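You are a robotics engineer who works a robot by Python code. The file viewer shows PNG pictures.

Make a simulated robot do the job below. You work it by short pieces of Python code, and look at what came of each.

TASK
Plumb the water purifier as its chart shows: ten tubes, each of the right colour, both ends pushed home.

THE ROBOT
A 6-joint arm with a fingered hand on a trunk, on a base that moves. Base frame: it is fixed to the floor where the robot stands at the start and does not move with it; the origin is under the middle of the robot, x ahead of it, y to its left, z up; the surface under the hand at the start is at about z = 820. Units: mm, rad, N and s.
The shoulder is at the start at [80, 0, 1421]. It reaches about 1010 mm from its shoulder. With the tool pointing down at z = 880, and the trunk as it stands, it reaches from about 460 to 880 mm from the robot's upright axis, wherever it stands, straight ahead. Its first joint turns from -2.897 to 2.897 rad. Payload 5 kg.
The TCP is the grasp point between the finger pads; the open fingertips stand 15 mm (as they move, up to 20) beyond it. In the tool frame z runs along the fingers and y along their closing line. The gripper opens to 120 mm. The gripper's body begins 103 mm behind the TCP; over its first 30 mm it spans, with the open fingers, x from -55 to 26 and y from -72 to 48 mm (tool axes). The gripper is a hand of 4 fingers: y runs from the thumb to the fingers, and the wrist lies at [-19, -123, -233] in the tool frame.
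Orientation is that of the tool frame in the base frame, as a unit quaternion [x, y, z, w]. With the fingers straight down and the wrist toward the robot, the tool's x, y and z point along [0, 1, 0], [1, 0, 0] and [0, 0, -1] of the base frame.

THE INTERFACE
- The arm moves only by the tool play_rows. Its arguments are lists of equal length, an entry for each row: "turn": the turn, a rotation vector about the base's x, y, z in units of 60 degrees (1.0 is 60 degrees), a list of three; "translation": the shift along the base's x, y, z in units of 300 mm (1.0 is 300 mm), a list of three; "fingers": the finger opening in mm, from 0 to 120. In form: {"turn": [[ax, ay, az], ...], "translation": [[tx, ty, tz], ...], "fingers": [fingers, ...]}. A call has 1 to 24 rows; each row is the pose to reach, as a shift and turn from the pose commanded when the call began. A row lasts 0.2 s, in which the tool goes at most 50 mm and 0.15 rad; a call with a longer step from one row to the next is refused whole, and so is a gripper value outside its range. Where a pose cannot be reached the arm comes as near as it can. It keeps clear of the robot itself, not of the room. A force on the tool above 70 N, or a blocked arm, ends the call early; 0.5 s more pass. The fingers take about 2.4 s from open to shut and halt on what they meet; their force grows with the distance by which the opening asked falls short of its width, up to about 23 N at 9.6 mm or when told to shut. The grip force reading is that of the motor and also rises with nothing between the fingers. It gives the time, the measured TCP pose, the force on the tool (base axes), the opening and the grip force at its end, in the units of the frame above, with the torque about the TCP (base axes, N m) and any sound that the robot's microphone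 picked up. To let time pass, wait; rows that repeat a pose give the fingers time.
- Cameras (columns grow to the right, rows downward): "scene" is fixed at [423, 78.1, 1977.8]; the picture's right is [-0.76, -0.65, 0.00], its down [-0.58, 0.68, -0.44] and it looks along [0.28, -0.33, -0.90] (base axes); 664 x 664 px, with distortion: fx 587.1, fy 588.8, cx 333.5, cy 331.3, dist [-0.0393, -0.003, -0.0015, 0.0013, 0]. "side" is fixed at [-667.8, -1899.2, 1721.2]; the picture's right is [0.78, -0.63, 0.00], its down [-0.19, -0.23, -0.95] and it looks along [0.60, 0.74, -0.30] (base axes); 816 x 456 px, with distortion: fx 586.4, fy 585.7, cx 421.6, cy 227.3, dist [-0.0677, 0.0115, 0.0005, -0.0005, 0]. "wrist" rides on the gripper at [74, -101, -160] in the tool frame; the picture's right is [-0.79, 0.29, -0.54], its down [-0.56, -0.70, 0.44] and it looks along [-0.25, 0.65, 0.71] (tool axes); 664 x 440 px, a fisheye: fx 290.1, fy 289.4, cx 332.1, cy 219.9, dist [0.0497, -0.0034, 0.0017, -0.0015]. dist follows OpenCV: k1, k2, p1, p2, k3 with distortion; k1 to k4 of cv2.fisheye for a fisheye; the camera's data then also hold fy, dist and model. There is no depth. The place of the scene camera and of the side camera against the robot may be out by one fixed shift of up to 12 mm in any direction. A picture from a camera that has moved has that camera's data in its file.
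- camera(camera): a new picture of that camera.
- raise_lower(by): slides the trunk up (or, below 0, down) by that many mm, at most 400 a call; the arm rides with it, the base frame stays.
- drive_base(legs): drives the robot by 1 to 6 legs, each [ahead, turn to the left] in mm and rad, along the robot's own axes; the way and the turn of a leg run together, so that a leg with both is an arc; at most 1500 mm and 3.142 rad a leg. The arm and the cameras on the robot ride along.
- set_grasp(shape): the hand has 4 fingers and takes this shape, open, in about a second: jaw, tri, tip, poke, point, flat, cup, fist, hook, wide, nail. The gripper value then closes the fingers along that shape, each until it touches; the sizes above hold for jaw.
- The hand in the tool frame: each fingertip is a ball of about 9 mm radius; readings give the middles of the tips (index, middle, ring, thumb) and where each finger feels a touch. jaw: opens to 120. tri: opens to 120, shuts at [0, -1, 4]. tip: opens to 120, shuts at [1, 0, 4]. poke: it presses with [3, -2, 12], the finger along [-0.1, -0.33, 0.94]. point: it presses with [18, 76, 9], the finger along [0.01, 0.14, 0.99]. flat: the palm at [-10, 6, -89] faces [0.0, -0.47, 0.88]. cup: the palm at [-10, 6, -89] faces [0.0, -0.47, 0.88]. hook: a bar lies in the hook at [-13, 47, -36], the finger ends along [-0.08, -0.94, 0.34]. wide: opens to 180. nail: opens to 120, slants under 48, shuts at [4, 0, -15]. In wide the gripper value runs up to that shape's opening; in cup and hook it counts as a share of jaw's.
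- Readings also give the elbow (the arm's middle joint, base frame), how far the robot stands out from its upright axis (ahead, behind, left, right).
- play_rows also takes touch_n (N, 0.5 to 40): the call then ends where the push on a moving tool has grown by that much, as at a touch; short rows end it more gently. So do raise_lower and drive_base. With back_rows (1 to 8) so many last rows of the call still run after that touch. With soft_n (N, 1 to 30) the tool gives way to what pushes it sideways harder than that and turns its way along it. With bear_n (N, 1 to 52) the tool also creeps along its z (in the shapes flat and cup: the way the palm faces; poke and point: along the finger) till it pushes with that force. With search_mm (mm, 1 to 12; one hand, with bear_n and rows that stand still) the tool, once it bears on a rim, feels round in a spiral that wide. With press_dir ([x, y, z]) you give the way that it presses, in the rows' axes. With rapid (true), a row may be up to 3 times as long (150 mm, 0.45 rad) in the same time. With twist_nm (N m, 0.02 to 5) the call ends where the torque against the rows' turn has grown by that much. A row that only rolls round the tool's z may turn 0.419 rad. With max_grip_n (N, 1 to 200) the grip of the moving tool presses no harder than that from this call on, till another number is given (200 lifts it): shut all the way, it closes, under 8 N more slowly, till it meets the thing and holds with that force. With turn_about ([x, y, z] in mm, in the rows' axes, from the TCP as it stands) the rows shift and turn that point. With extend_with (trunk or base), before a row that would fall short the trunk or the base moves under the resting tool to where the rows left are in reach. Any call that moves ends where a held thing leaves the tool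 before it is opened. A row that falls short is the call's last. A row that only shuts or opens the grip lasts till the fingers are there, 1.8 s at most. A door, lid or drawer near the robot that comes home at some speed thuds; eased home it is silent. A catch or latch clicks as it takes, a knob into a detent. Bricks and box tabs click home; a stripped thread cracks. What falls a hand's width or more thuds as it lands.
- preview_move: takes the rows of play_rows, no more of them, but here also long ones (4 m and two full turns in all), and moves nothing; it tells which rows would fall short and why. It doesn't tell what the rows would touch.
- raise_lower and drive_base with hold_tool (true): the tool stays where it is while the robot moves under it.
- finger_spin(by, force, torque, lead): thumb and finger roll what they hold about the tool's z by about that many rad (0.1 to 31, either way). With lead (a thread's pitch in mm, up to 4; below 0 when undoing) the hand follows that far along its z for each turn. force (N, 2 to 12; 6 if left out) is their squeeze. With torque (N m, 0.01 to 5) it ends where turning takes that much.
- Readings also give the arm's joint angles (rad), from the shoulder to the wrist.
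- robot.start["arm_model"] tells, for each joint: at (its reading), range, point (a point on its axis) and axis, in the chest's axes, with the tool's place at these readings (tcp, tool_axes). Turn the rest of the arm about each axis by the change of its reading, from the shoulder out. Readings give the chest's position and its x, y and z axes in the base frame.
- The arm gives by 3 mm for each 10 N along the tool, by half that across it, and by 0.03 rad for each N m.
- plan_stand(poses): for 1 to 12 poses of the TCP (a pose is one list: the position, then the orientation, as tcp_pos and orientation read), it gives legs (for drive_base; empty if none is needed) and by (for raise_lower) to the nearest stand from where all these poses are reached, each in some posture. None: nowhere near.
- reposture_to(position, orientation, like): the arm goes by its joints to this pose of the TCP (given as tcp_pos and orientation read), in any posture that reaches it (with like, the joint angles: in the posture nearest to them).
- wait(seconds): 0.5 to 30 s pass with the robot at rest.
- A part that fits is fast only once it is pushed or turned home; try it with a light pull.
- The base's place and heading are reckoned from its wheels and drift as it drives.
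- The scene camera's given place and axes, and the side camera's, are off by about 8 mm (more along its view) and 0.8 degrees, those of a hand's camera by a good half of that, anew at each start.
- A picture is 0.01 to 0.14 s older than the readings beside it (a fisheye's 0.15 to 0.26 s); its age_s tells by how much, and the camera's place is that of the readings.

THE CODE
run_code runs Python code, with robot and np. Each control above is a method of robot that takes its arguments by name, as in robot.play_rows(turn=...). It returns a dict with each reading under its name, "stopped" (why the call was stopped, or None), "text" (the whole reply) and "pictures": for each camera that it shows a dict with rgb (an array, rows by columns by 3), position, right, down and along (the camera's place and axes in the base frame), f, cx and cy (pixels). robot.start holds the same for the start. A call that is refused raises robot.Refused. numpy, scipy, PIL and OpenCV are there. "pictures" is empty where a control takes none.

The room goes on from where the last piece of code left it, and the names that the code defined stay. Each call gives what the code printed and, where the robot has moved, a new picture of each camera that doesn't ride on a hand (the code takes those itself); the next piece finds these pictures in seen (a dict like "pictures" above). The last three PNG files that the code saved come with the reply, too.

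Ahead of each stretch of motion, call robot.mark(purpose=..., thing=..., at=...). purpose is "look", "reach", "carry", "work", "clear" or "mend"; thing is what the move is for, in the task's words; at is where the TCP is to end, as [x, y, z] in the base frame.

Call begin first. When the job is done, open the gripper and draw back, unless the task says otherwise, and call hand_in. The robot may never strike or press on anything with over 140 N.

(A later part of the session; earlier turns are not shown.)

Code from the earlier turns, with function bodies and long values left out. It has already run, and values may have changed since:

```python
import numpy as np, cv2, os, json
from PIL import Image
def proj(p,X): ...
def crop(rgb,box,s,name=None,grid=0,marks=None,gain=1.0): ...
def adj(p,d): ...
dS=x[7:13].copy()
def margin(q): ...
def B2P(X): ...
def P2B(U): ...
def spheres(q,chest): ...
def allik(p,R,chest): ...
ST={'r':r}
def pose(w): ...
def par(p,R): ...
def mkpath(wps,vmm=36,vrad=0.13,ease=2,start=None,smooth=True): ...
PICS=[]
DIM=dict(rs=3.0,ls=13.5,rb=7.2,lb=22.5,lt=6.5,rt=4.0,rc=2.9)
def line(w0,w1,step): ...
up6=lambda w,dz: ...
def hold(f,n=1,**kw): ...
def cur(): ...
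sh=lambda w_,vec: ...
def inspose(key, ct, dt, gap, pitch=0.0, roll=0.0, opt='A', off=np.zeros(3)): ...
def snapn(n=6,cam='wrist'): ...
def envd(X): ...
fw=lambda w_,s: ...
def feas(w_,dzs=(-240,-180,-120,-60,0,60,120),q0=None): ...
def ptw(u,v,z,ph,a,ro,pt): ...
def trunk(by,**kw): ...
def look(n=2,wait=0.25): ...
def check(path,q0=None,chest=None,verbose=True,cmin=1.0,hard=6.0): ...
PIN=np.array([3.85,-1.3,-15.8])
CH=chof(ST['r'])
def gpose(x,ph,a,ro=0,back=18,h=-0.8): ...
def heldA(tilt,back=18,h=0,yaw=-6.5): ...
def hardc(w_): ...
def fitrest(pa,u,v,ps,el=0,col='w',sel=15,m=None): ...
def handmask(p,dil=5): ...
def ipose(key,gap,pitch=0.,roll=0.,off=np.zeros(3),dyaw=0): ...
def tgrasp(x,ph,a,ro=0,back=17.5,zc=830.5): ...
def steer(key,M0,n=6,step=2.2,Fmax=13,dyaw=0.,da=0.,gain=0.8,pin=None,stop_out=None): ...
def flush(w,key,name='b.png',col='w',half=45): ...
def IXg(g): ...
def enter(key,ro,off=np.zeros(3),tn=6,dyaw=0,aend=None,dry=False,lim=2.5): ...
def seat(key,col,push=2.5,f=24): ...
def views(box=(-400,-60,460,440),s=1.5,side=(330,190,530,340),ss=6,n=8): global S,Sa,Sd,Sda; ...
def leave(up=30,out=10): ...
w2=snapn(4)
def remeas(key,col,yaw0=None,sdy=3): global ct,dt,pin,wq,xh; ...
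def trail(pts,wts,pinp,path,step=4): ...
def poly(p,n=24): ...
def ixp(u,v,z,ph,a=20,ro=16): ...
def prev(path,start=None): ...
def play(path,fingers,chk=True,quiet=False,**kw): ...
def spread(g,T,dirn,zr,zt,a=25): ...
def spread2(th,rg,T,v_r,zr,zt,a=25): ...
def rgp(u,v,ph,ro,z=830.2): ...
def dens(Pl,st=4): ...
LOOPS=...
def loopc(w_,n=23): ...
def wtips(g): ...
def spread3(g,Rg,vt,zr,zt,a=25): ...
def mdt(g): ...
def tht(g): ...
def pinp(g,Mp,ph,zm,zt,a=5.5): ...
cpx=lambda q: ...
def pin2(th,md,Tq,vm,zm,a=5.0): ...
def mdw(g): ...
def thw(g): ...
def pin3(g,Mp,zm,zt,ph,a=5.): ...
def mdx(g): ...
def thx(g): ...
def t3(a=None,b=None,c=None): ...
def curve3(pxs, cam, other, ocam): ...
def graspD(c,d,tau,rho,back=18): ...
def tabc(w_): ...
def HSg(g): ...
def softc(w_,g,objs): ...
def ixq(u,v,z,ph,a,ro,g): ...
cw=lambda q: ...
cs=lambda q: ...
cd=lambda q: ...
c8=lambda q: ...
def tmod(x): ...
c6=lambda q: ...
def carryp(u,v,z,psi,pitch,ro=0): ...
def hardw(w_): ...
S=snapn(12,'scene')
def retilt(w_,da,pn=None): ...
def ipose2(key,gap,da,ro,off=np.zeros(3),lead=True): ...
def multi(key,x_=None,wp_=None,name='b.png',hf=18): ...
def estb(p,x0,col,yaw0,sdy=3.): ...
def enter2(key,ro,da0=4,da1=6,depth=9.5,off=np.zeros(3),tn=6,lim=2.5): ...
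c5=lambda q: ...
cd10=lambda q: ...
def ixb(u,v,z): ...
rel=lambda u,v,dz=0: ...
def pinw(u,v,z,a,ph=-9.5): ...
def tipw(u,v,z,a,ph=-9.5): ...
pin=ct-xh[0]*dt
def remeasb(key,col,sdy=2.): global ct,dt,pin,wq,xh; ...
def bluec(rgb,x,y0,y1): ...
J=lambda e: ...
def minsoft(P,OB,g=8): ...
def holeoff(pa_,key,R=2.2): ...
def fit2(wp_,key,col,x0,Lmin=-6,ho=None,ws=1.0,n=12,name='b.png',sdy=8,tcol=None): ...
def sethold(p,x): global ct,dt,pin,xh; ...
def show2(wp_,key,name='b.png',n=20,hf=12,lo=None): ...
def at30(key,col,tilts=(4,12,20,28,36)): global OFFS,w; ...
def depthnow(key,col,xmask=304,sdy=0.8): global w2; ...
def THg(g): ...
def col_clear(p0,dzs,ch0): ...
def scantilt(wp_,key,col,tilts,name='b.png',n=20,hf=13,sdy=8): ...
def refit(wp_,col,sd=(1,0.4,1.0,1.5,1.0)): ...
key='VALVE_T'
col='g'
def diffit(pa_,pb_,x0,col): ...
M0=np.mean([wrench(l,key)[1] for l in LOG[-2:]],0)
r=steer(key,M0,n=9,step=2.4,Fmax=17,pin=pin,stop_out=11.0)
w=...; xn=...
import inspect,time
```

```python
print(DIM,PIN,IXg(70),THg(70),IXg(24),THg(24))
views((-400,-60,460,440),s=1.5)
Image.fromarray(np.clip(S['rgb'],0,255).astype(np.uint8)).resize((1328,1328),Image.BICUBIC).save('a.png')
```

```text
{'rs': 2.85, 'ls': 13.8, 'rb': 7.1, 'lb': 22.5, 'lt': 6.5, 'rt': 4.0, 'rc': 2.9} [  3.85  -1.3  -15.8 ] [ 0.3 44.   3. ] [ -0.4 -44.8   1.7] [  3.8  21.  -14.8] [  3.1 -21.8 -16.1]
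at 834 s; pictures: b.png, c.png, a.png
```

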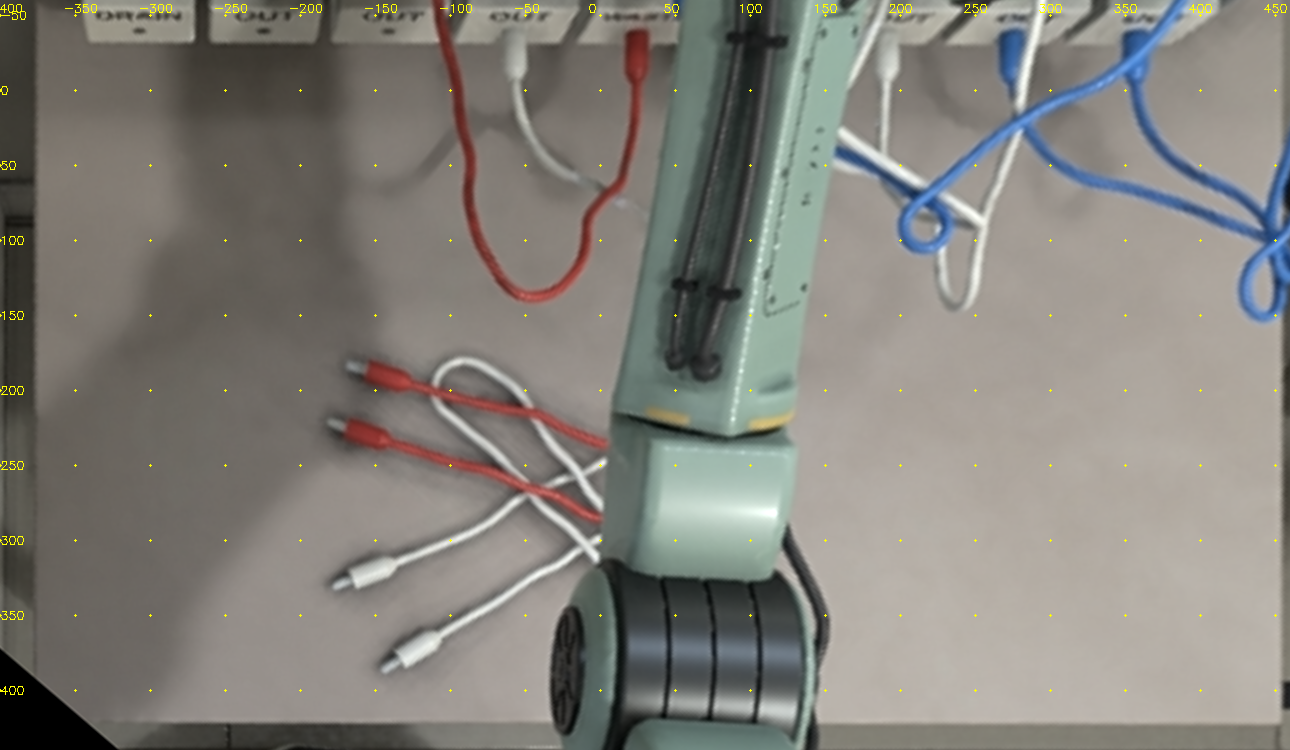

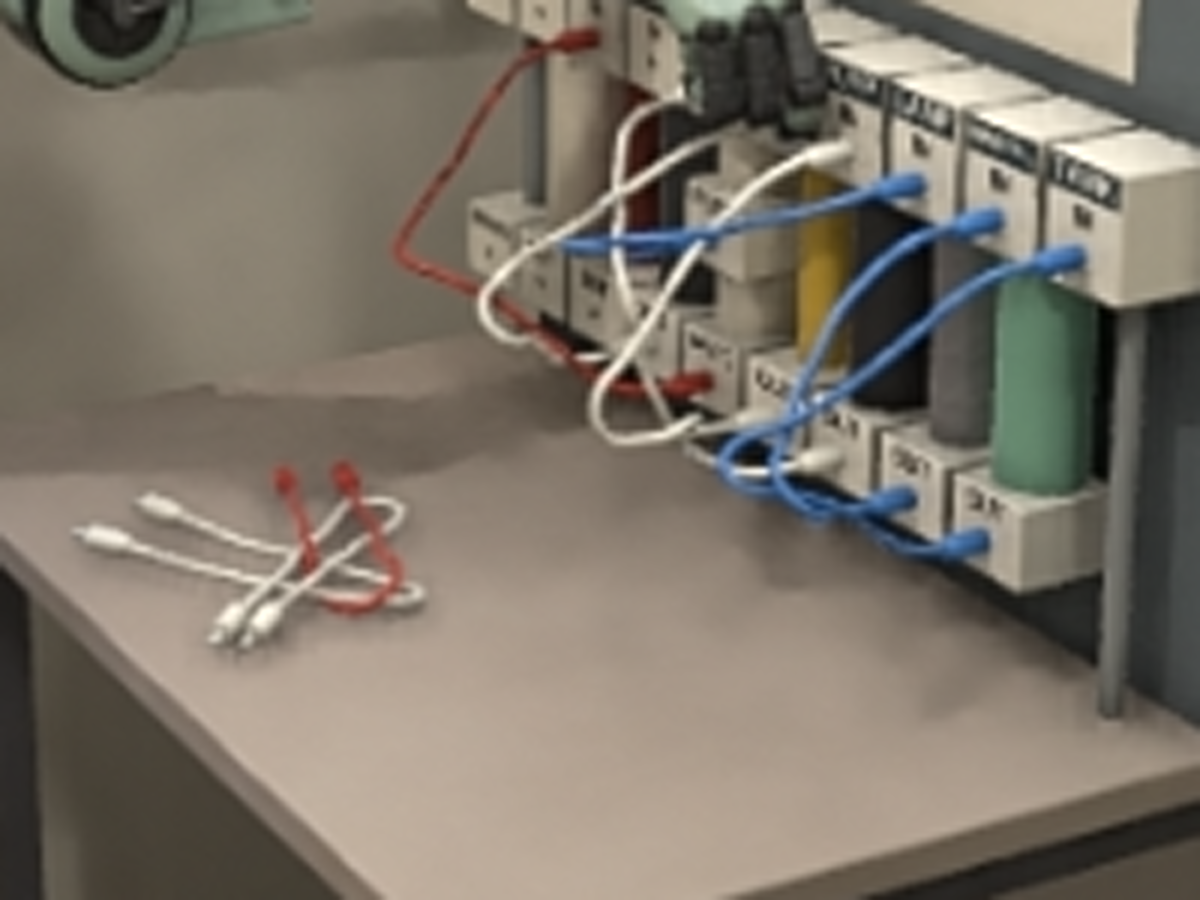

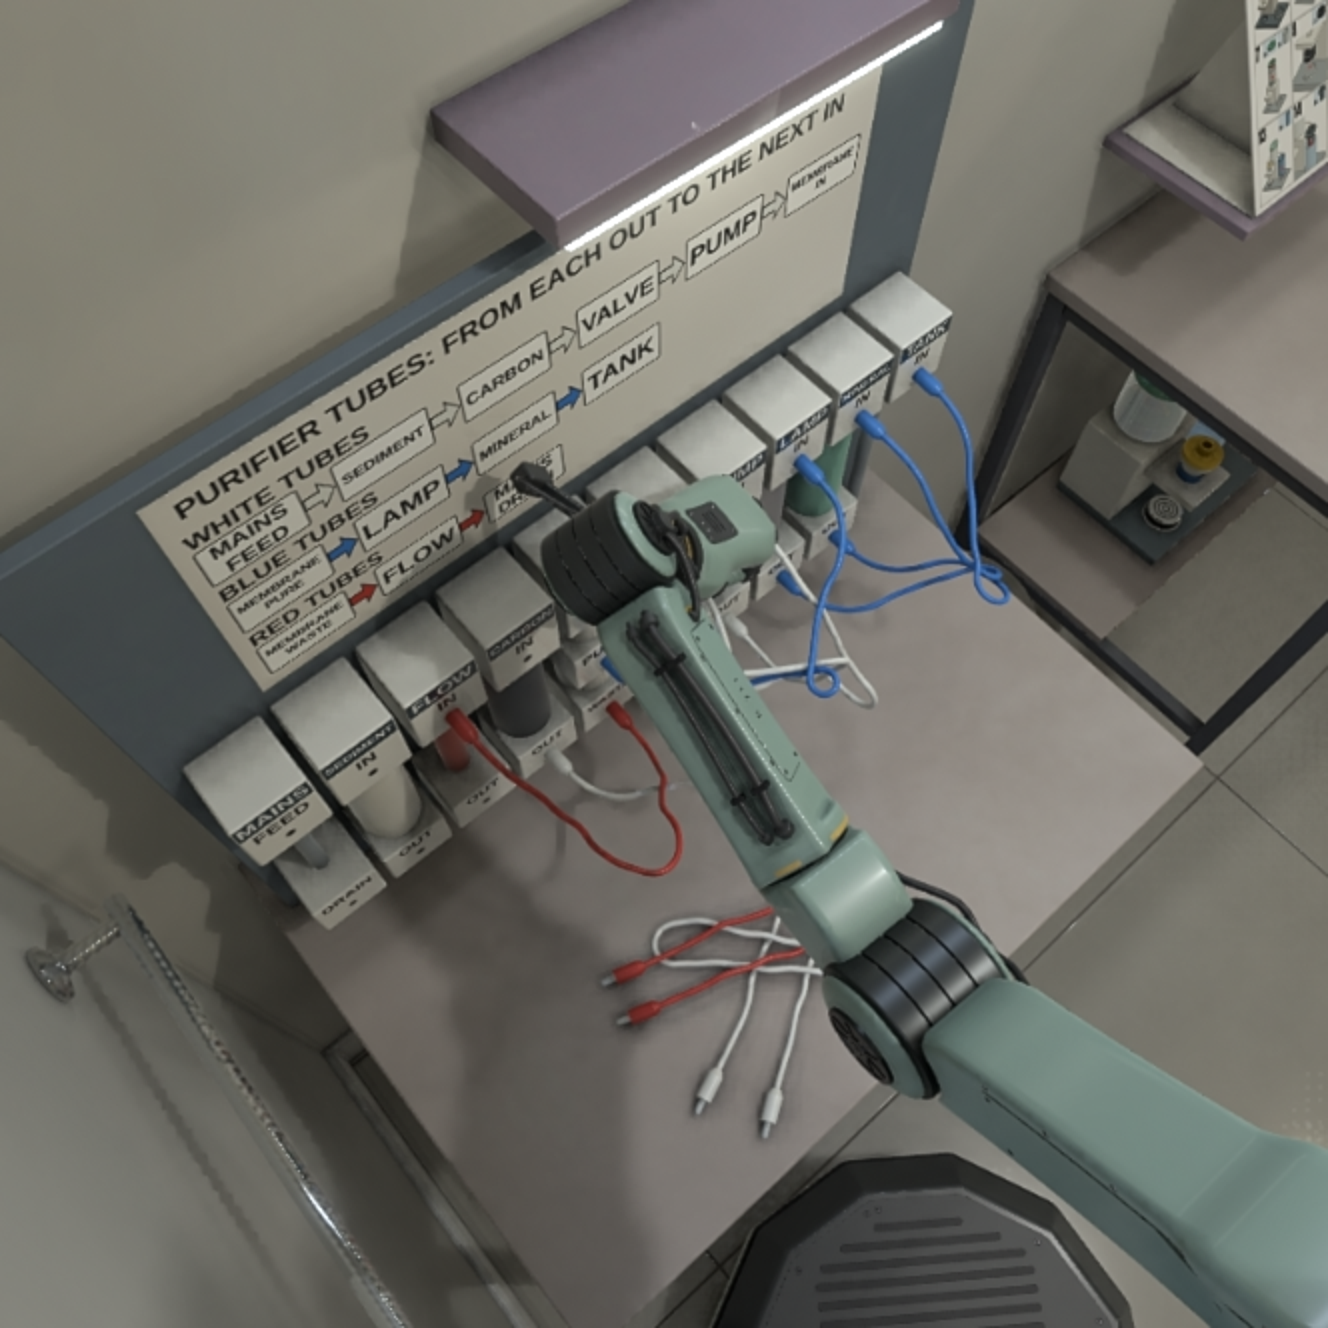

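```python
print(CH, ST['r']['chest position'])
for w_ in [ixp(35,315,836,60,8,18),ixp(85,352,836,50,8,18),ixp(170,365,836,40,8,18),ixp(260,350,836,30,8,18),ixp(330,320,836,20,8,18)]:
    print(w_.round(0),feas(w_,(-58,0,72)))
print({k:(v.shape,v[[0,len(v)//2,-1]].round(0).tolist()) for k,v in LOOPS.items()})
Sd=snapn(24,'side'); Image.fromarray(crop(Sd['rgb'],(338,260,408,305),18,gain=1.6)).save('c.png')
import glob; print(glob.glob('*.png'))
print(len(PICS))
```

```text
[  17.59  -74.5  1420.5 ] [42.3, -17.6, 1494.2]
[ 15. 351. 852.  60.   8.  18.]  -58:m0.21j4c86q7=0.2 0:m0.39j4c86q7=0.2 72:m0.61j2c86q7=0.2
[ 59. 384. 852.  50.   8.  18.]  -58:m0.21j4c86q7=0.2 0:m0.38j2c86q7=0.2 72:m0.57j2c86q7=0.2
[139. 392. 852.  40.   8.  18.]  -58:m0.20j4c86q7=0.2 0:m0.39j4c86q7=0.2 72:m0.60j4c86q7=0.2
[225. 371. 852.  30.   8.  18.]  -58:m0.23j4c86q7=0.3 0:m0.40j4c86q7=0.3 72:m0.61j4c86q7=0.3
[292. 335. 852.  20.   8.  18.]  -58:m0.28j4c86q7=0.4 0:m0.44j4c86q7=0.4 72:m0.65j4c86q7=0.4
{'W1': ((169, 3), [[157.0, 0.0, 1110.0], [171.0, 172.0, 981.0], [80.0, 0.0, 910.0]]), 'W2': ((167, 3), [[3.0, 0.0, 1110.0], [131.0, 142.0, 1061.0], [157.0, 25.0, 910.0]]), 'B': ((231, 3), [[311.0, 30.0, 1105.0], [234.0, 20.0, 909.0], [388.0, 30.0, 1105.0]]), 'B3': ((184, 3), [[3.0, 0.0, 1010.0], [117.0, 166.0, 1064.0], [234.0, 0.0, 1110.0]]), 'R1': ((177, 3), [[-151.0, 0.0, 1110.0], [-94.0, 172.0, 989.0], [3.0, 0.0, 910.0]]), 'W5': ((167, 3), [[-74.0, 0.0, 910.0], [30.0, 170.0, 988.0], [80.0, 0.0, 1110.0]])}
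['a.png', 'c.png', 'b.png']
277
at 834 s; pictures: c.png
```

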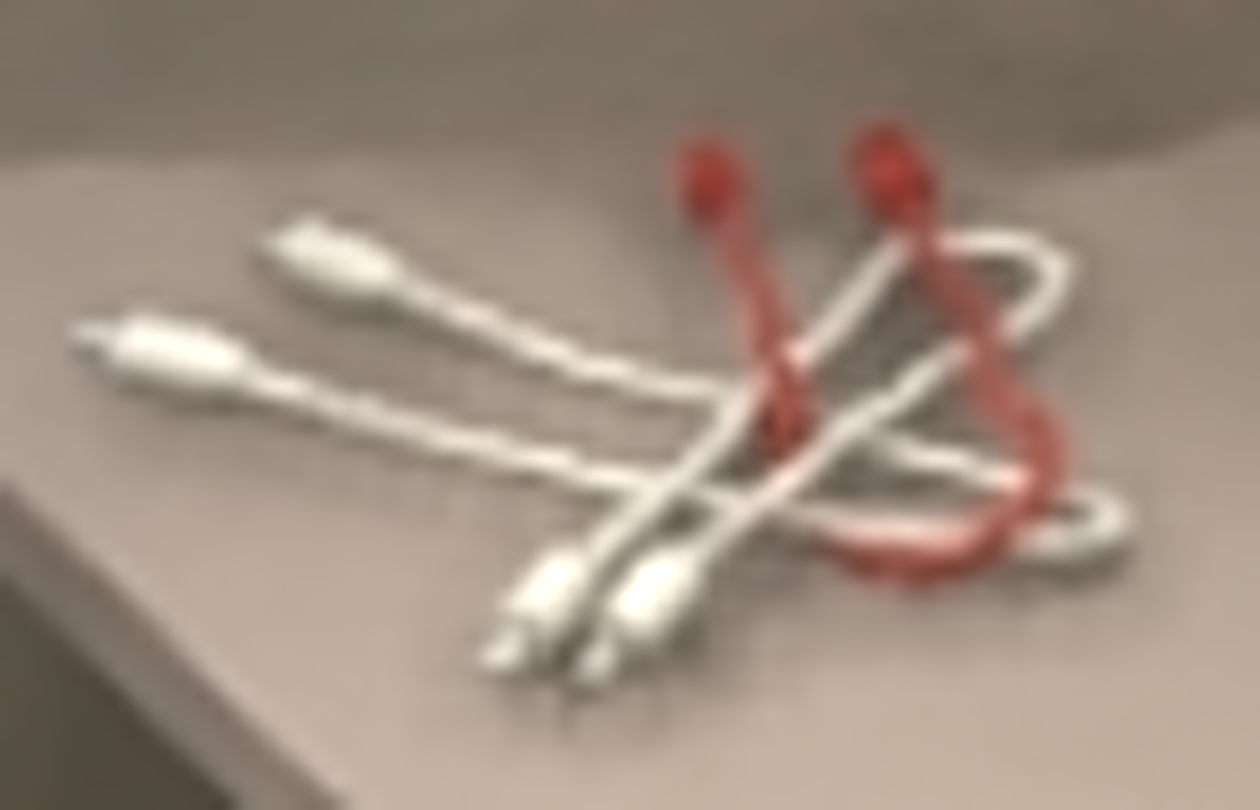

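```python
S=snapn(24,'scene'); Sa=adj(S,dS); Image.fromarray(crop(S['rgb'],(315,440,425,520),12,gain=1.5)).save('a.png')
```

```text
at 834 s; pictures: a.png
```

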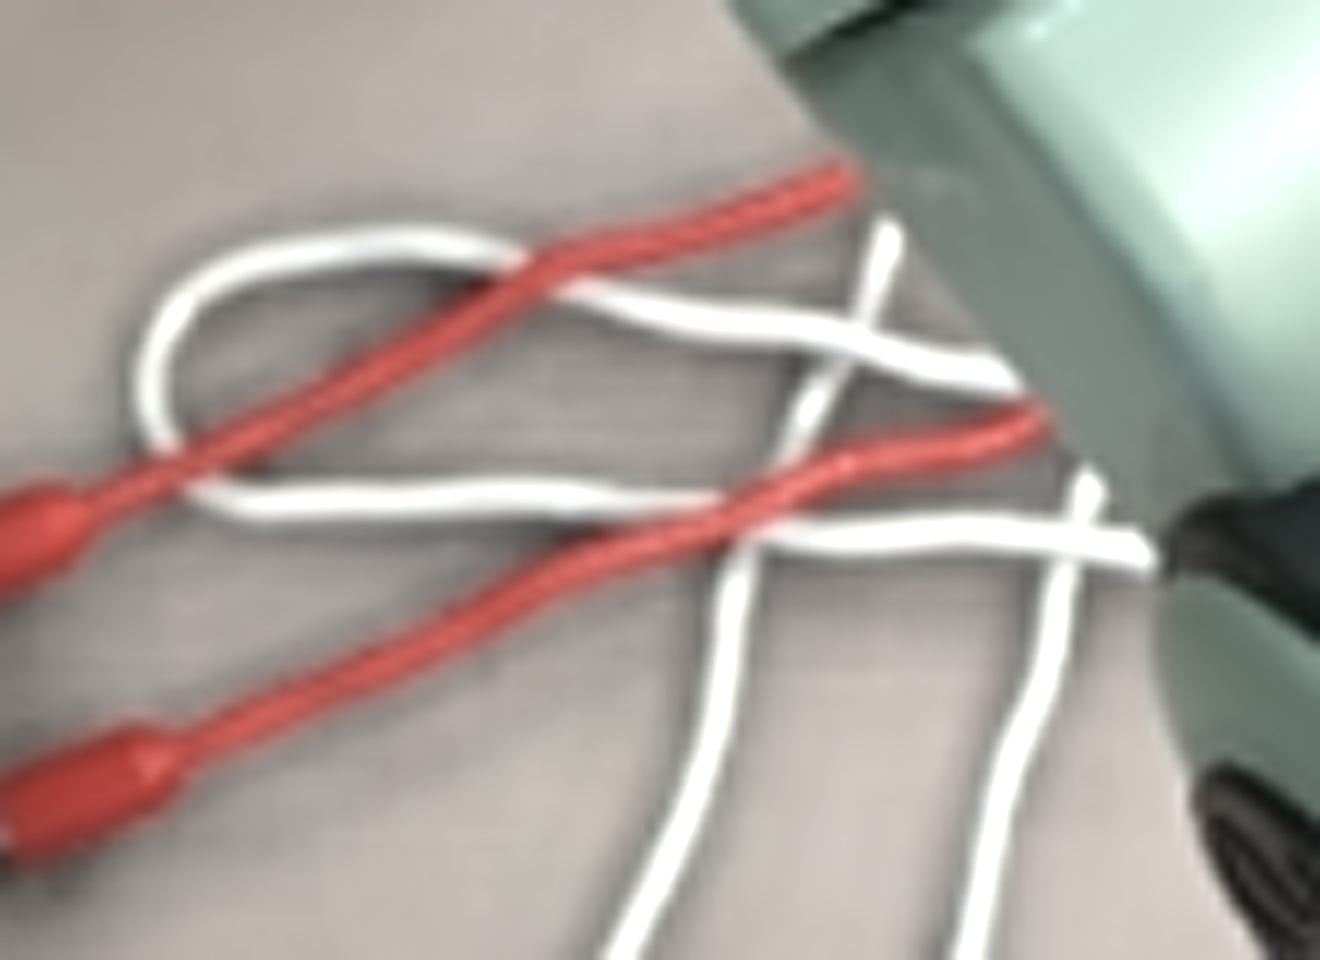

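```python
xP1,inf=fitrest(Sa,-155,187,72,0,'r',sel=3); print(xP1.round(1),inf['rms'],inf['W'])
xP2,inf=fitrest(Sa,-168,224,72,0,'r',sel=3); print(xP2.round(1),inf['rms'],inf['W'])
OB={k:LOOPS[k] for k in ('R1','W5','W2','B3','W1')}
for a in (5,12,20,28):
    g_=tgrasp(xP1,xP1[3]-8,a); print(a,g_.round(0),softc(g_,24,OB),feas(g_,(-58,0,72)))
for w_ in [[0,270,1000,60,20,0],[100,280,1100,60,25,0],[100,280,1200,60,30,0],[80,280,1330,60,30,0],[80,280,1330,30,30,0],[80,280,1330,0,30,0],[200,280,1330,0,30,0],[200,280,1330,60,30,0],[-100,250,1330,60,30,0],[-200,200,1330,60,30,0],[-100,200,1330,60,45,0]]:
    print(w_,feas(np.array(w_,float),(0,72,135)))
# R1 overlay
im=np.clip(S['rgb'],0,255).astype(np.uint8); im=cv2.resize(im,None,fx=2,fy=2,interpolation=cv2.INTER_CUBIC)
for k in ('R1','W5'):
    for q in proj(Sa,P2B(LOOPS[k][::3])): cv2.circle(im,tuple(((q+.5)*2).round().astype(int).tolist()),1,(255,255,0),-1)
Image.fromarray(im[600:1200,300:1000]).resize((1050,900)).save('a.png')
```

```text
[-155.7  186.8  827.3   72.6   -0. ] 0.37 34.0
[-169.   225.2  827.3   71.8    0. ] 0.32 34.0
5 [-136.  192.  814.   65.    5.    0.] R1:52(7) W5:76(11) W2:210(11) B3:177(11) W1:198(11) tab -1 hard 61  -58:m0.63j4c61q7=0.7 0:m0.78j2c61q7=0.7 72:m0.99j4c61q7=0.8
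12 [-138.  191.  814.   65.   12.    0.] R1:52(7) W5:76(11) W2:212(11) B3:179(11) W1:194(11) tab -1 hard 55  -58:m0.61j2c55q7=0.7 0:m0.76j2c55q7=0.7 72:m0.98j2c55q7=0.8
20 [-140.  190.  814.   65.   20.    0.] R1:55(7) W5:76(10) W2:215(10) B3:179(10) W1:191(11) tab -1 hard 46  -58:m0.60j2c46q7=0.6 0:m0.75j2c46q7=0.7 72:m0.98j2c46q7=0.7
28 [-142.  189.  815.   65.   28.    0.] R1:61(7) W5:77(10) W2:216(9) B3:180(9) W1:189(11) tab -2 hard 37  -58:m0.61j2c37q7=0.6 0:m0.77j2c37q7=0.6 72:m1.00j2c37q7=0.6
[0, 270, 1000, 60, 20, 0]  0:m0.17j2c99q7=0.4 72:m0.31j2c99q7=0.3 135:m0.47j2c99q7=0.3
[100, 280, 1100, 60, 25, 0]  0:m0.07j4c99q7=0.3 72:m0.25j2c99q7=0.2 135:m0.36j2c99q7=0.1
[100, 280, 1200, 60, 30, 0]  0:m-0.16j4c99q7=0.6 72:m0.03j4c99q7=0.4 135:m0.21j4c99q7=0.3
[80, 280, 1330, 60, 30, 0]  0:m-0.43j4c99q7=0.9 72:m-0.31j4c99q7=0.7 135:m-0.16j4c99q7=0.6
[80, 280, 1330, 30, 30, 0]  0:m-0.67j4c99q7=0.8 72:m-0.46j4c99q7=0.8 135:m-0.21j4c99q7=0.8
[80, 280, 1330, 0, 30, 0]  0:m-0.48j4c99q7=0.4 72:m-0.38j4c99q7=0.7 135:m-0.22j4c99q7=0.9
[200, 280, 1330, 0, 30, 0]  0:m-0.47j4c99q7=0.6 72:m-0.31j4c99q7=0.8 135:m-0.13j4c99q7=0.9
[200, 280, 1330, 60, 30, 0]  0:m-0.28j4c99q7=0.7 72:m-0.19j4c99q7=0.5 135:m-0.08j4c99q7=0.4
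[-100, 250, 1330, 60, 30, 0]  0:m-0.64j4c99q7=0.9 72:m-0.43j4c99q7=0.8 135:m-0.20j4c99q7=0.7
[-200, 200, 1330, 60, 30, 0]  0:m-0.46j4c99q7=0.7 72:m-0.28j4c99q7=0.8 135:m-0.09j4c99q7=0.8
[-100, 200, 1330, 60, 45, 0]  0:m-0.26j4c99q7=1.1 72:m-0.06j4c99q7=1.0 135:m0.05j2c99q7=0.9
at 834 s; pictures: a.png
```

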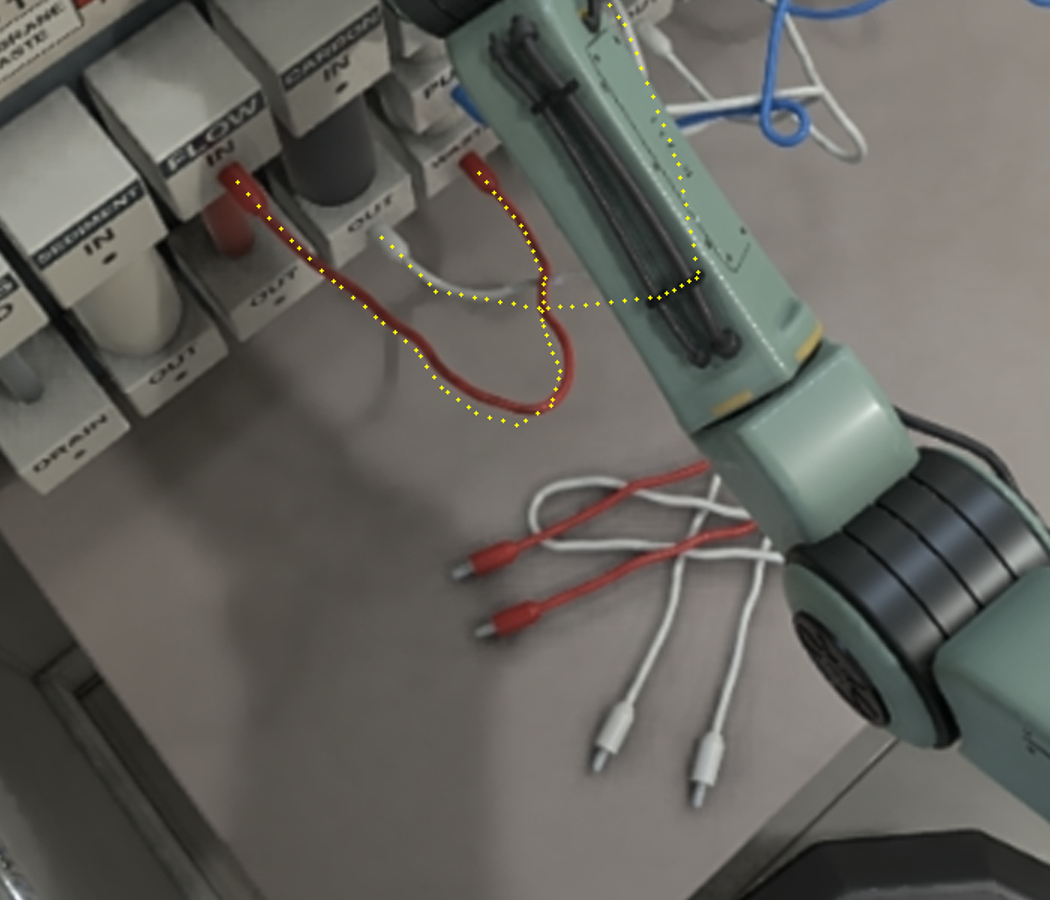

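```python
def mg(w_,dz):
    ch=CH+[0,0,dz]; q=allik(*pose(np.array(w_,float)),ch)
    if q is None: return '  --  '
    m=margin(q); S_=spheres(q,ch); D=envd(S_[:,:3])-S_[:,3:]
    return f'{m.min():5.2f}j{m.argmin()}'
for z in (1250,1340):
  for dz in (72,135):
    print('z',z,'dz',dz)
    for (u,v) in [(0,200),(100,200),(100,280),(200,200),(300,220),(-150,180)]:
        print((u,v),' | '.join(' '.join(mg([u,v,z,ph,a,0],dz) for a in (30,50,70)) for ph in (60,20,-20)))
```

```text
z 1250 dz 72
(0, 200) -0.03j4  0.18j2  0.28j2 | -0.08j4 -0.02j2  0.01j2 | -0.22j4  0.06j4  0.28j2
(100, 200)  0.01j4  0.25j4  0.48j2 | -0.02j4  0.06j2  0.10j2 | -0.14j4  0.17j4  0.22j2
(100, 280) -0.10j4  0.14j4  0.34j2 | -0.14j4 -0.13j2 -0.06j2 | -0.21j4 -0.01j2  0.02j2
(200, 200)  0.07j4  0.25j4  0.43j4 |  0.07j4  0.22j2  0.26j2 | -0.04j4  0.26j2  0.25j2
(300, 220)  0.11j4  0.24j4  0.37j4 |  0.15j4  0.40j2  0.45j2 |  0.06j4  0.32j2  0.31j2
(-150, 180) -0.01j4  0.10j2  0.16j2 | -0.10j4  0.11j2  0.11j2 | -0.32j4 -0.07j4  0.16j4
z 1250 dz 135
(0, 200)  0.17j4  0.26j2  0.39j2 |  0.12j4  0.07j2  0.14j2 | -0.14j4  0.14j4  0.38j2
(100, 200)  0.17j4  0.37j4  0.56j4 |  0.18j4  0.14j2  0.22j2 | -0.03j4  0.29j4  0.33j2
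(100, 280)  0.07j4  0.26j4  0.42j4 | -0.02j2 -0.03j2  0.08j2 | -0.09j4  0.08j2  0.14j2
(200, 200)  0.20j4  0.34j4  0.48j4 |  0.25j4  0.29j2  0.37j2 |  0.08j4  0.33j2  0.36j2
(300, 220)  0.22j4  0.32j4  0.41j4 |  0.32j4  0.46j2  0.55j2 |  0.19j4  0.39j2  0.41j2
(-150, 180)  0.18j2  0.17j2  0.27j2 |  0.04j4  0.19j2  0.23j2 | -0.26j4 -0.03j4  0.19j4
z 1340 dz 72
(0, 200) -0.27j4  0.05j4  0.18j2 | -0.32j4 -0.08j2 -0.12j2 | -0.30j4 -0.04j4  0.17j2
(100, 200) -0.18j4  0.09j4  0.38j4 | -0.28j4  0.00j2 -0.02j2 | -0.25j4  0.01j4  0.11j2
(100, 280) -0.31j4 -0.00j4  0.24j2 | -0.47j4 -0.20j2 -0.20j2 | -0.32j4 -0.07j4 -0.11j2
(200, 200) -0.09j4  0.13j4  0.35j4 | -0.17j4  0.13j4  0.15j2 | -0.18j4  0.08j4  0.14j2
(300, 220) -0.02j4  0.14j4  0.31j4 | -0.06j4  0.22j4  0.36j2 | -0.11j4  0.16j4  0.20j2
(-150, 180) -0.28j4  0.04j2  0.04j2 | -0.25j4  0.01j4 -0.00j2 | -0.36j4 -0.11j4  0.14j4
z 1340 dz 135
(0, 200) -0.11j4  0.16j2  0.24j2 | -0.16j4 -0.04j2 -0.03j2 | -0.25j4  0.02j4  0.24j2
(100, 200) -0.05j4  0.20j4  0.45j2 | -0.10j4  0.03j2  0.05j2 | -0.18j4  0.12j4  0.18j2
(100, 280) -0.17j4  0.09j4  0.31j2 | -0.25j4 -0.16j2 -0.11j2 | -0.25j4 -0.03j2 -0.03j2
(200, 200)  0.02j4  0.21j4  0.40j4 | -0.01j4  0.19j2  0.22j2 | -0.09j4  0.22j4  0.21j2
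(300, 220)  0.07j4  0.21j4  0.35j4 |  0.08j4  0.37j4  0.42j2 |  0.00j4  0.30j2  0.27j2
(-150, 180) -0.09j4  0.07j2  0.12j2 | -0.15j4  0.09j2  0.07j2 | -0.33j4 -0.09j4  0.15j4
at 834 s; pictures: none, as the robot has not moved
```

```python
print(B2P(Sa['position']).round(0))
l1=leave(18,10)+[0,0,0,0,6,0]
wps=[l1,[80,70,1150,0,20,0],[50,200,1150,12,20,0],[10,275,1080,30,20,0],[-40,272,950,48,20,0]]
P=mkpath(wps,vmm=36)
print(len(P)); OB={k:LOOPS[k] for k in ('R1','W5','W2','B3','W1')}
for w_ in P: print(w_.round(0),softc(w_,24,OB),mg(w_,72))
```

```text
[-272.  400. 1972.]
15
[  85.   15. 1106.   -1.   14.   -0.] R1:176(13) W5:8(24) W2:25(14) B3:73(20) W1:22(16) tab 291 hard 29  0.25j4
[  84.   31. 1122.   -1.   18.   -0.] R1:178(14) W5:23(24) W2:34(14) B3:77(20) W1:32(16) tab 307 hard 55  0.24j4
[  80.   60. 1140.   -0.   19.   -0.] R1:180(14) W5:45(24) W2:52(14) B3:85(16) W1:56(16) tab 325 hard 87  0.18j4
[  74.   93. 1148.    2.   20.   -0.] R1:180(14) W5:62(23) W2:66(14) B3:86(16) W1:76(16) tab 332 hard 119  0.14j4
[  67.  127. 1150.    5.   20.   -0.] R1:181(14) W5:80(23) W2:84(24) B3:89(16) W1:95(16) tab 334 hard 152  0.11j4
[  59.  161. 1149.    9.   20.    0.] R1:184(14) W5:96(23) W2:87(16) B3:89(16) W1:116(16) tab 333 hard 165  0.09j4
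[  49.  193. 1141.   13.   20.    0.] R1:180(14) W5:106(23) W2:93(16) B3:87(16) W1:132(16) tab 326 hard 204  0.10j4
[  38.  222. 1127.   18.   20.    0.] R1:172(14) W5:111(16) W2:101(16) B3:87(16) W1:147(16) tab 311 hard 230  0.13j4
[  25.  246. 1106.   23.   20.    0.] R1:162(14) W5:110(16) W2:109(16) B3:89(16) W1:155(16) tab 290 hard 247  0.17j2
[  12.  259. 1077.   29.   20.    0.] R1:148(14) W5:99(16) W2:111(15) B3:90(15) W1:155(15) tab 261 hard 256  0.17j2
[  -2.  267. 1046.   34.   20.    0.] R1:132(24) W5:83(16) W2:111(15) B3:86(15) W1:150(15) tab 230 hard 261  0.20j2
[ -15.  271. 1014.   39.   20.    0.] R1:112(23) W5:68(16) W2:117(15) B3:92(15) W1:149(15) tab 198 hard 246  0.25j2
[-28. 272. 982.  43.  20.   0.] R1:97(23) W5:56(15) W2:127(15) B3:107(15) W1:152(15) tab 166 hard 214  0.31j2
[-36. 272. 961.  47.  20.   0.] R1:88(16) W5:52(15) W2:137(15) B3:120(15) W1:158(15) tab 145 hard 193  0.37j2
[-40. 272. 950.  48.  20.   0.] R1:85(16) W5:53(15) W2:142(15) B3:128(15) W1:161(15) tab 134 hard 182  0.39j2
at 834 s; pictures: none, as the robot has not moved
```

```python
robot.mark(purpose='clear',thing='white tube at VALVE IN',at=P2B(P[-1][:3]).tolist())
fs=[24,24,24,30,36,42,48,54,60,66,68,68,68,68,68]
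r=play(P,fs)
w=look(6)
Image.fromarray(crop(w['rgb'],(150,120,560,420),3,gain=1.3)).save('a.png')
views((-400,-60,460,440),s=1.5,side=(338,255,418,310),ss=15,n=12)
```

```text
rows 15 ik True margin (0.1, 4, 5) hard (28.8, 9, 'front', 0) fingers (13.3, 16, 'front', 0) dq 0.17 q_end [ 0.24 -0.28  2.17 -0.15 -1.18  0.76]
t837.5 at [-41.2 273.2 950.8  47.7  19.5   0.4] F [ 0.2  0.2 -1. ] gap 69.2 grip 0.0 tips [0.4, 42.7, 1.7] [-1.9, -43.8, 1.3] {'stops so far': '1, the hardest at 90 N'}
true [-39.2 272.3 951.2  47.9  19.7   0.2] cmd [-40. 272. 950.  48.  20.   0.] holes 3
at 837 s; pictures: scene, side, a.png, b.png, c.png
```

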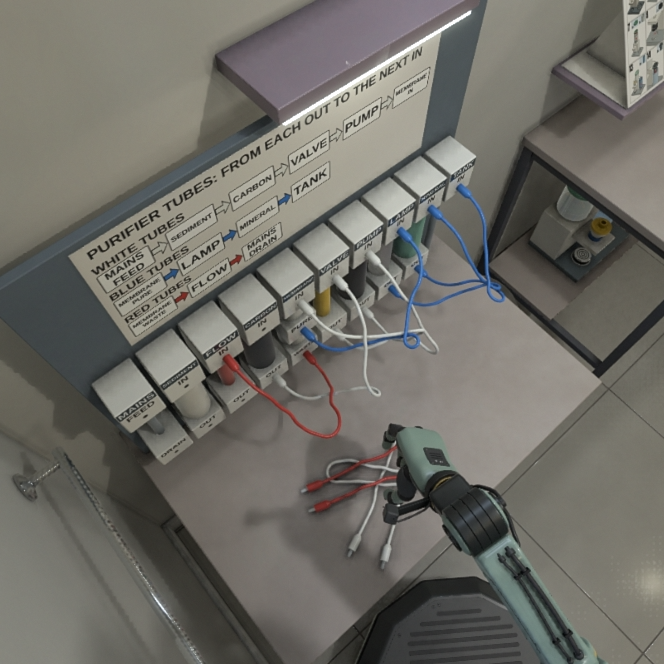

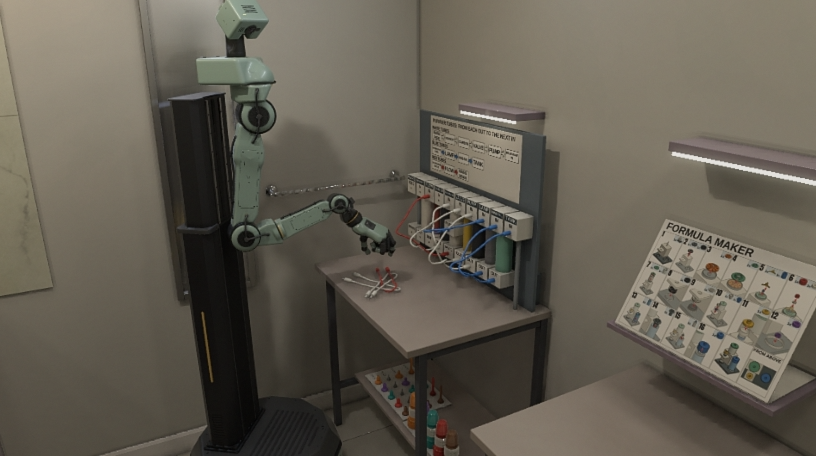

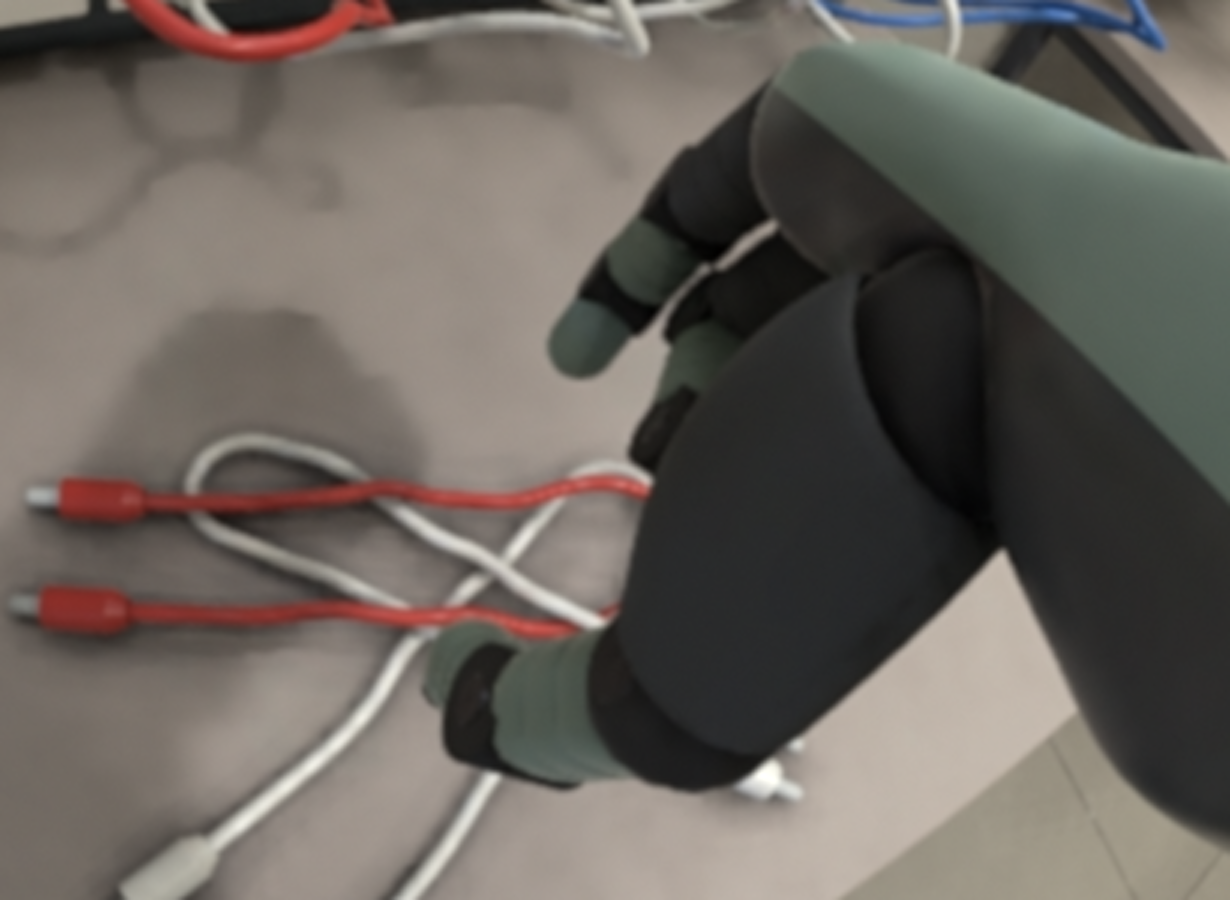

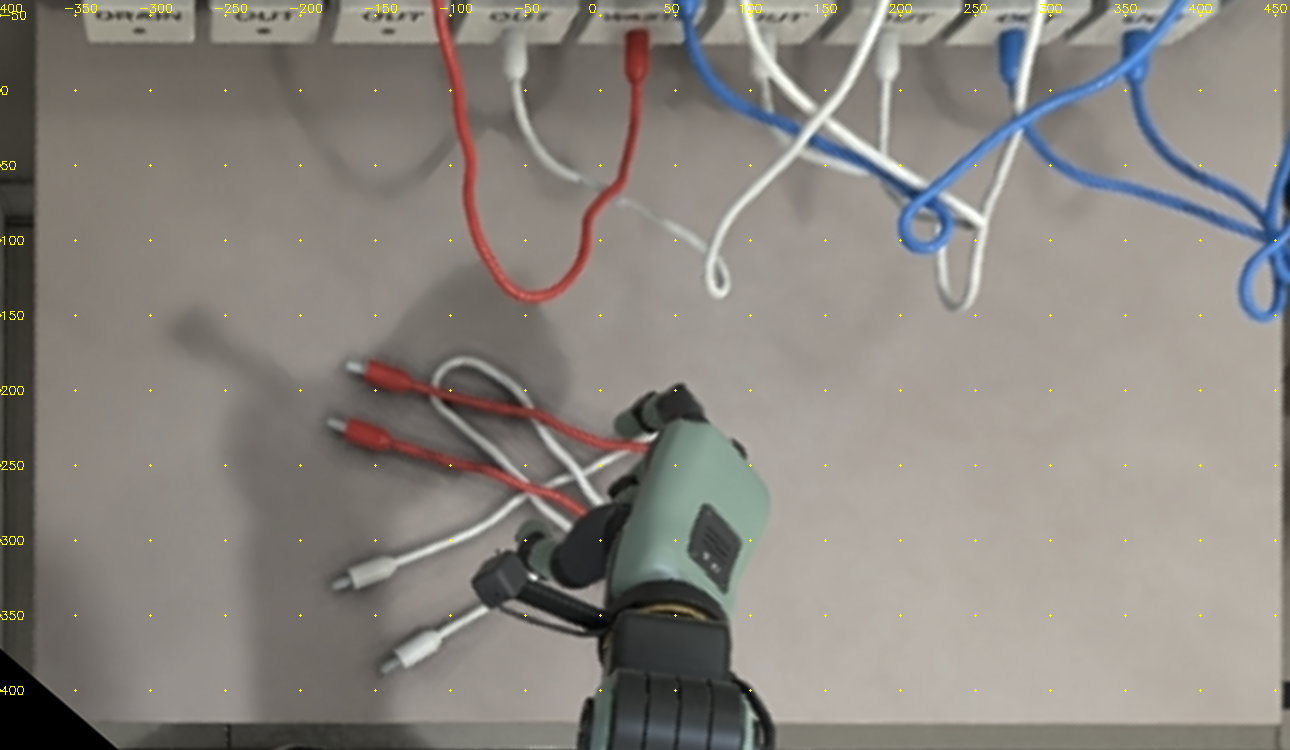

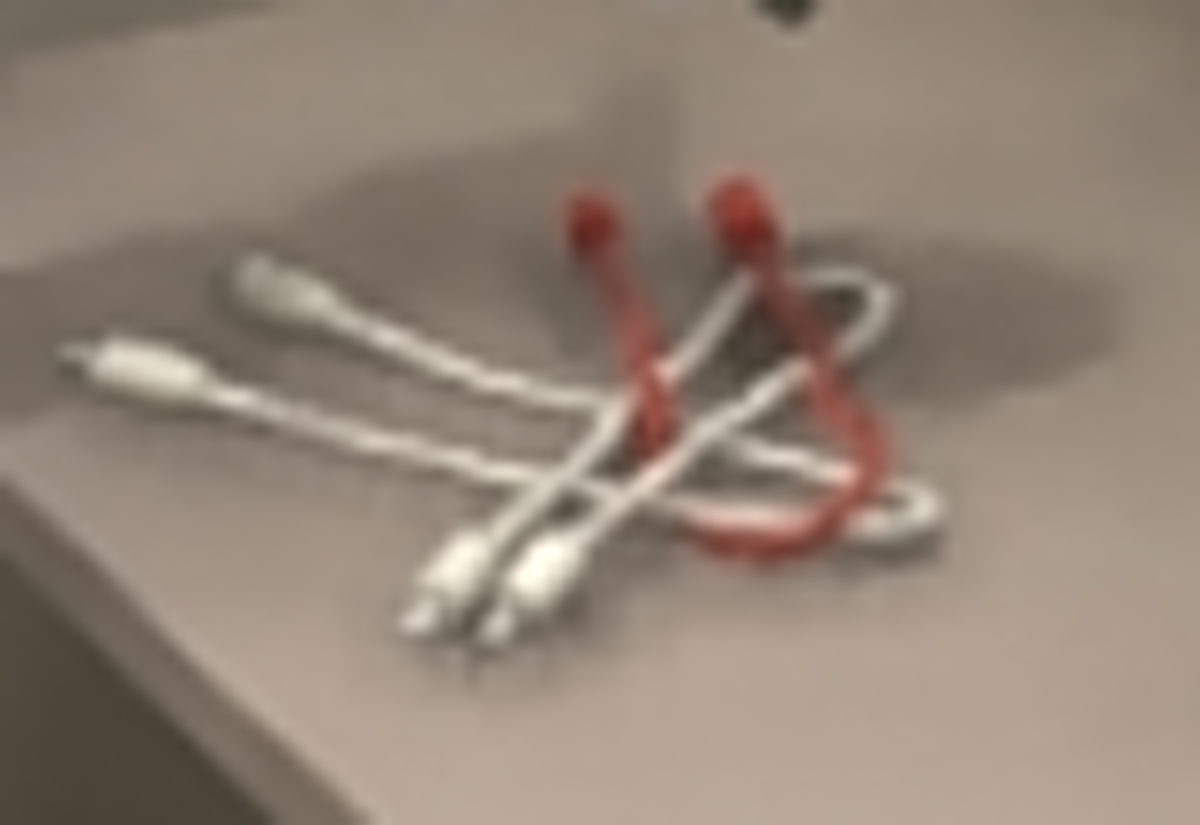

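```python
X=P2B([15,285,828]); out=[]
for i,p in list(enumerate(PICS))[-45:]:
    q=proj(p,X[None])[0]; d=np.linalg.norm(X-p['position']); 
    ok=0<q[0]<664 and 0<q[1]<440
    hm=handmask(p,3)[int(q[1]),int(q[0])] if ok else None
    print(i,p['r']['time'],q.round(0),round(d),ok,hm)
    if ok and not hm: out.append((i,q))
ims=[]
for i,q in out[-8:]:
    q=q.astype(int); x0=int(np.clip(q[0]-45,0,664-90)); y0=int(np.clip(q[1]-45,0,440-90)); im=crop(PICS[i]['rgb'],(x0,y0,x0+90,y0+90),4,gain=1.2).copy(); cv2.putText(im,str(i),(5,20),0,0.6,(255,255,0),2); ims.append(im)
while len(ims)<8: ims.append(np.zeros((360,360,3),np.uint8))
Image.fromarray(np.vstack([np.hstack(ims[:4]),np.hstack(ims[4:])])).save('a.png')
```

```text
233 655.7 [545. 418.] 341 True False
234 660.4 [500. 508.] 509 False None
235 661.5 [473. 514.] 528 False None
236 664.4 [482. 512.] 535 False None
237 666.4 [484. 512.] 537 False None
238 671.0 [486. 509.] 539 False None
239 676.6 [ -5. 368.] 305 False None
240 682.5 [ 15. 372.] 295 True False
241 685.8 [-19. 423.] 281 False None
242 691.3 [  7. 426.] 284 True False
243 696.3 [554. 363.] 342 True True
244 698.4 [547. 421.] 353 True False
245 701.5 [555. 425.] 362 True False
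246 704.4 [557. 424.] 368 True False
247 709.3 [557. 424.] 373 True False
248 711.7 [462. 244.] 328 True True
249 718.2 [421. 325.] 405 True True
250 728.8 [412. 272.] 294 True True
251 731.6 [408. 315.] 323 True True
252 731.6 [408. 315.] 323 True True
253 733.9 [373. 288.] 369 True True
254 736.6 [600. 288.] 367 True True
255 741.9 [570. 277.] 351 True True
256 744.4 [482. 289.] 558 True True
257 744.4 [482. 289.] 558 True True
258 750.3 [425. 307.] 587 True True
259 753.8 [422. 311.] 600 True True
260 755.5 [399. 308.] 611 True True
261 757.4 [415. 310.] 607 True True
262 761.5 [417. 309.] 607 True True
263 768.3 [515. 192.] 432 True True
264 772.8 [421. 120.] 427 True False
265 779.0 [460. 136.] 425 True False
266 781.7 [539. 347.] 377 True True
267 785.0 [544. 362.] 392 True True
268 788.2 [553. 362.] 400 True True
269 795.6 [559. 365.] 408 True True
270 798.7 [602. 263.] 429 True True
271 805.3 [602. 267.] 402 True True
272 812.2 [495. 414.] 491 True False
273 812.2 [495. 414.] 491 True False
274 823.4 [414. 436.] 522 True False
275 826.4 [404. 436.] 538 True False
276 834.1 [408. 438.] 548 True False
277 837.5 [354. 321.] 331 True False
at 837 s; pictures: a.png
```

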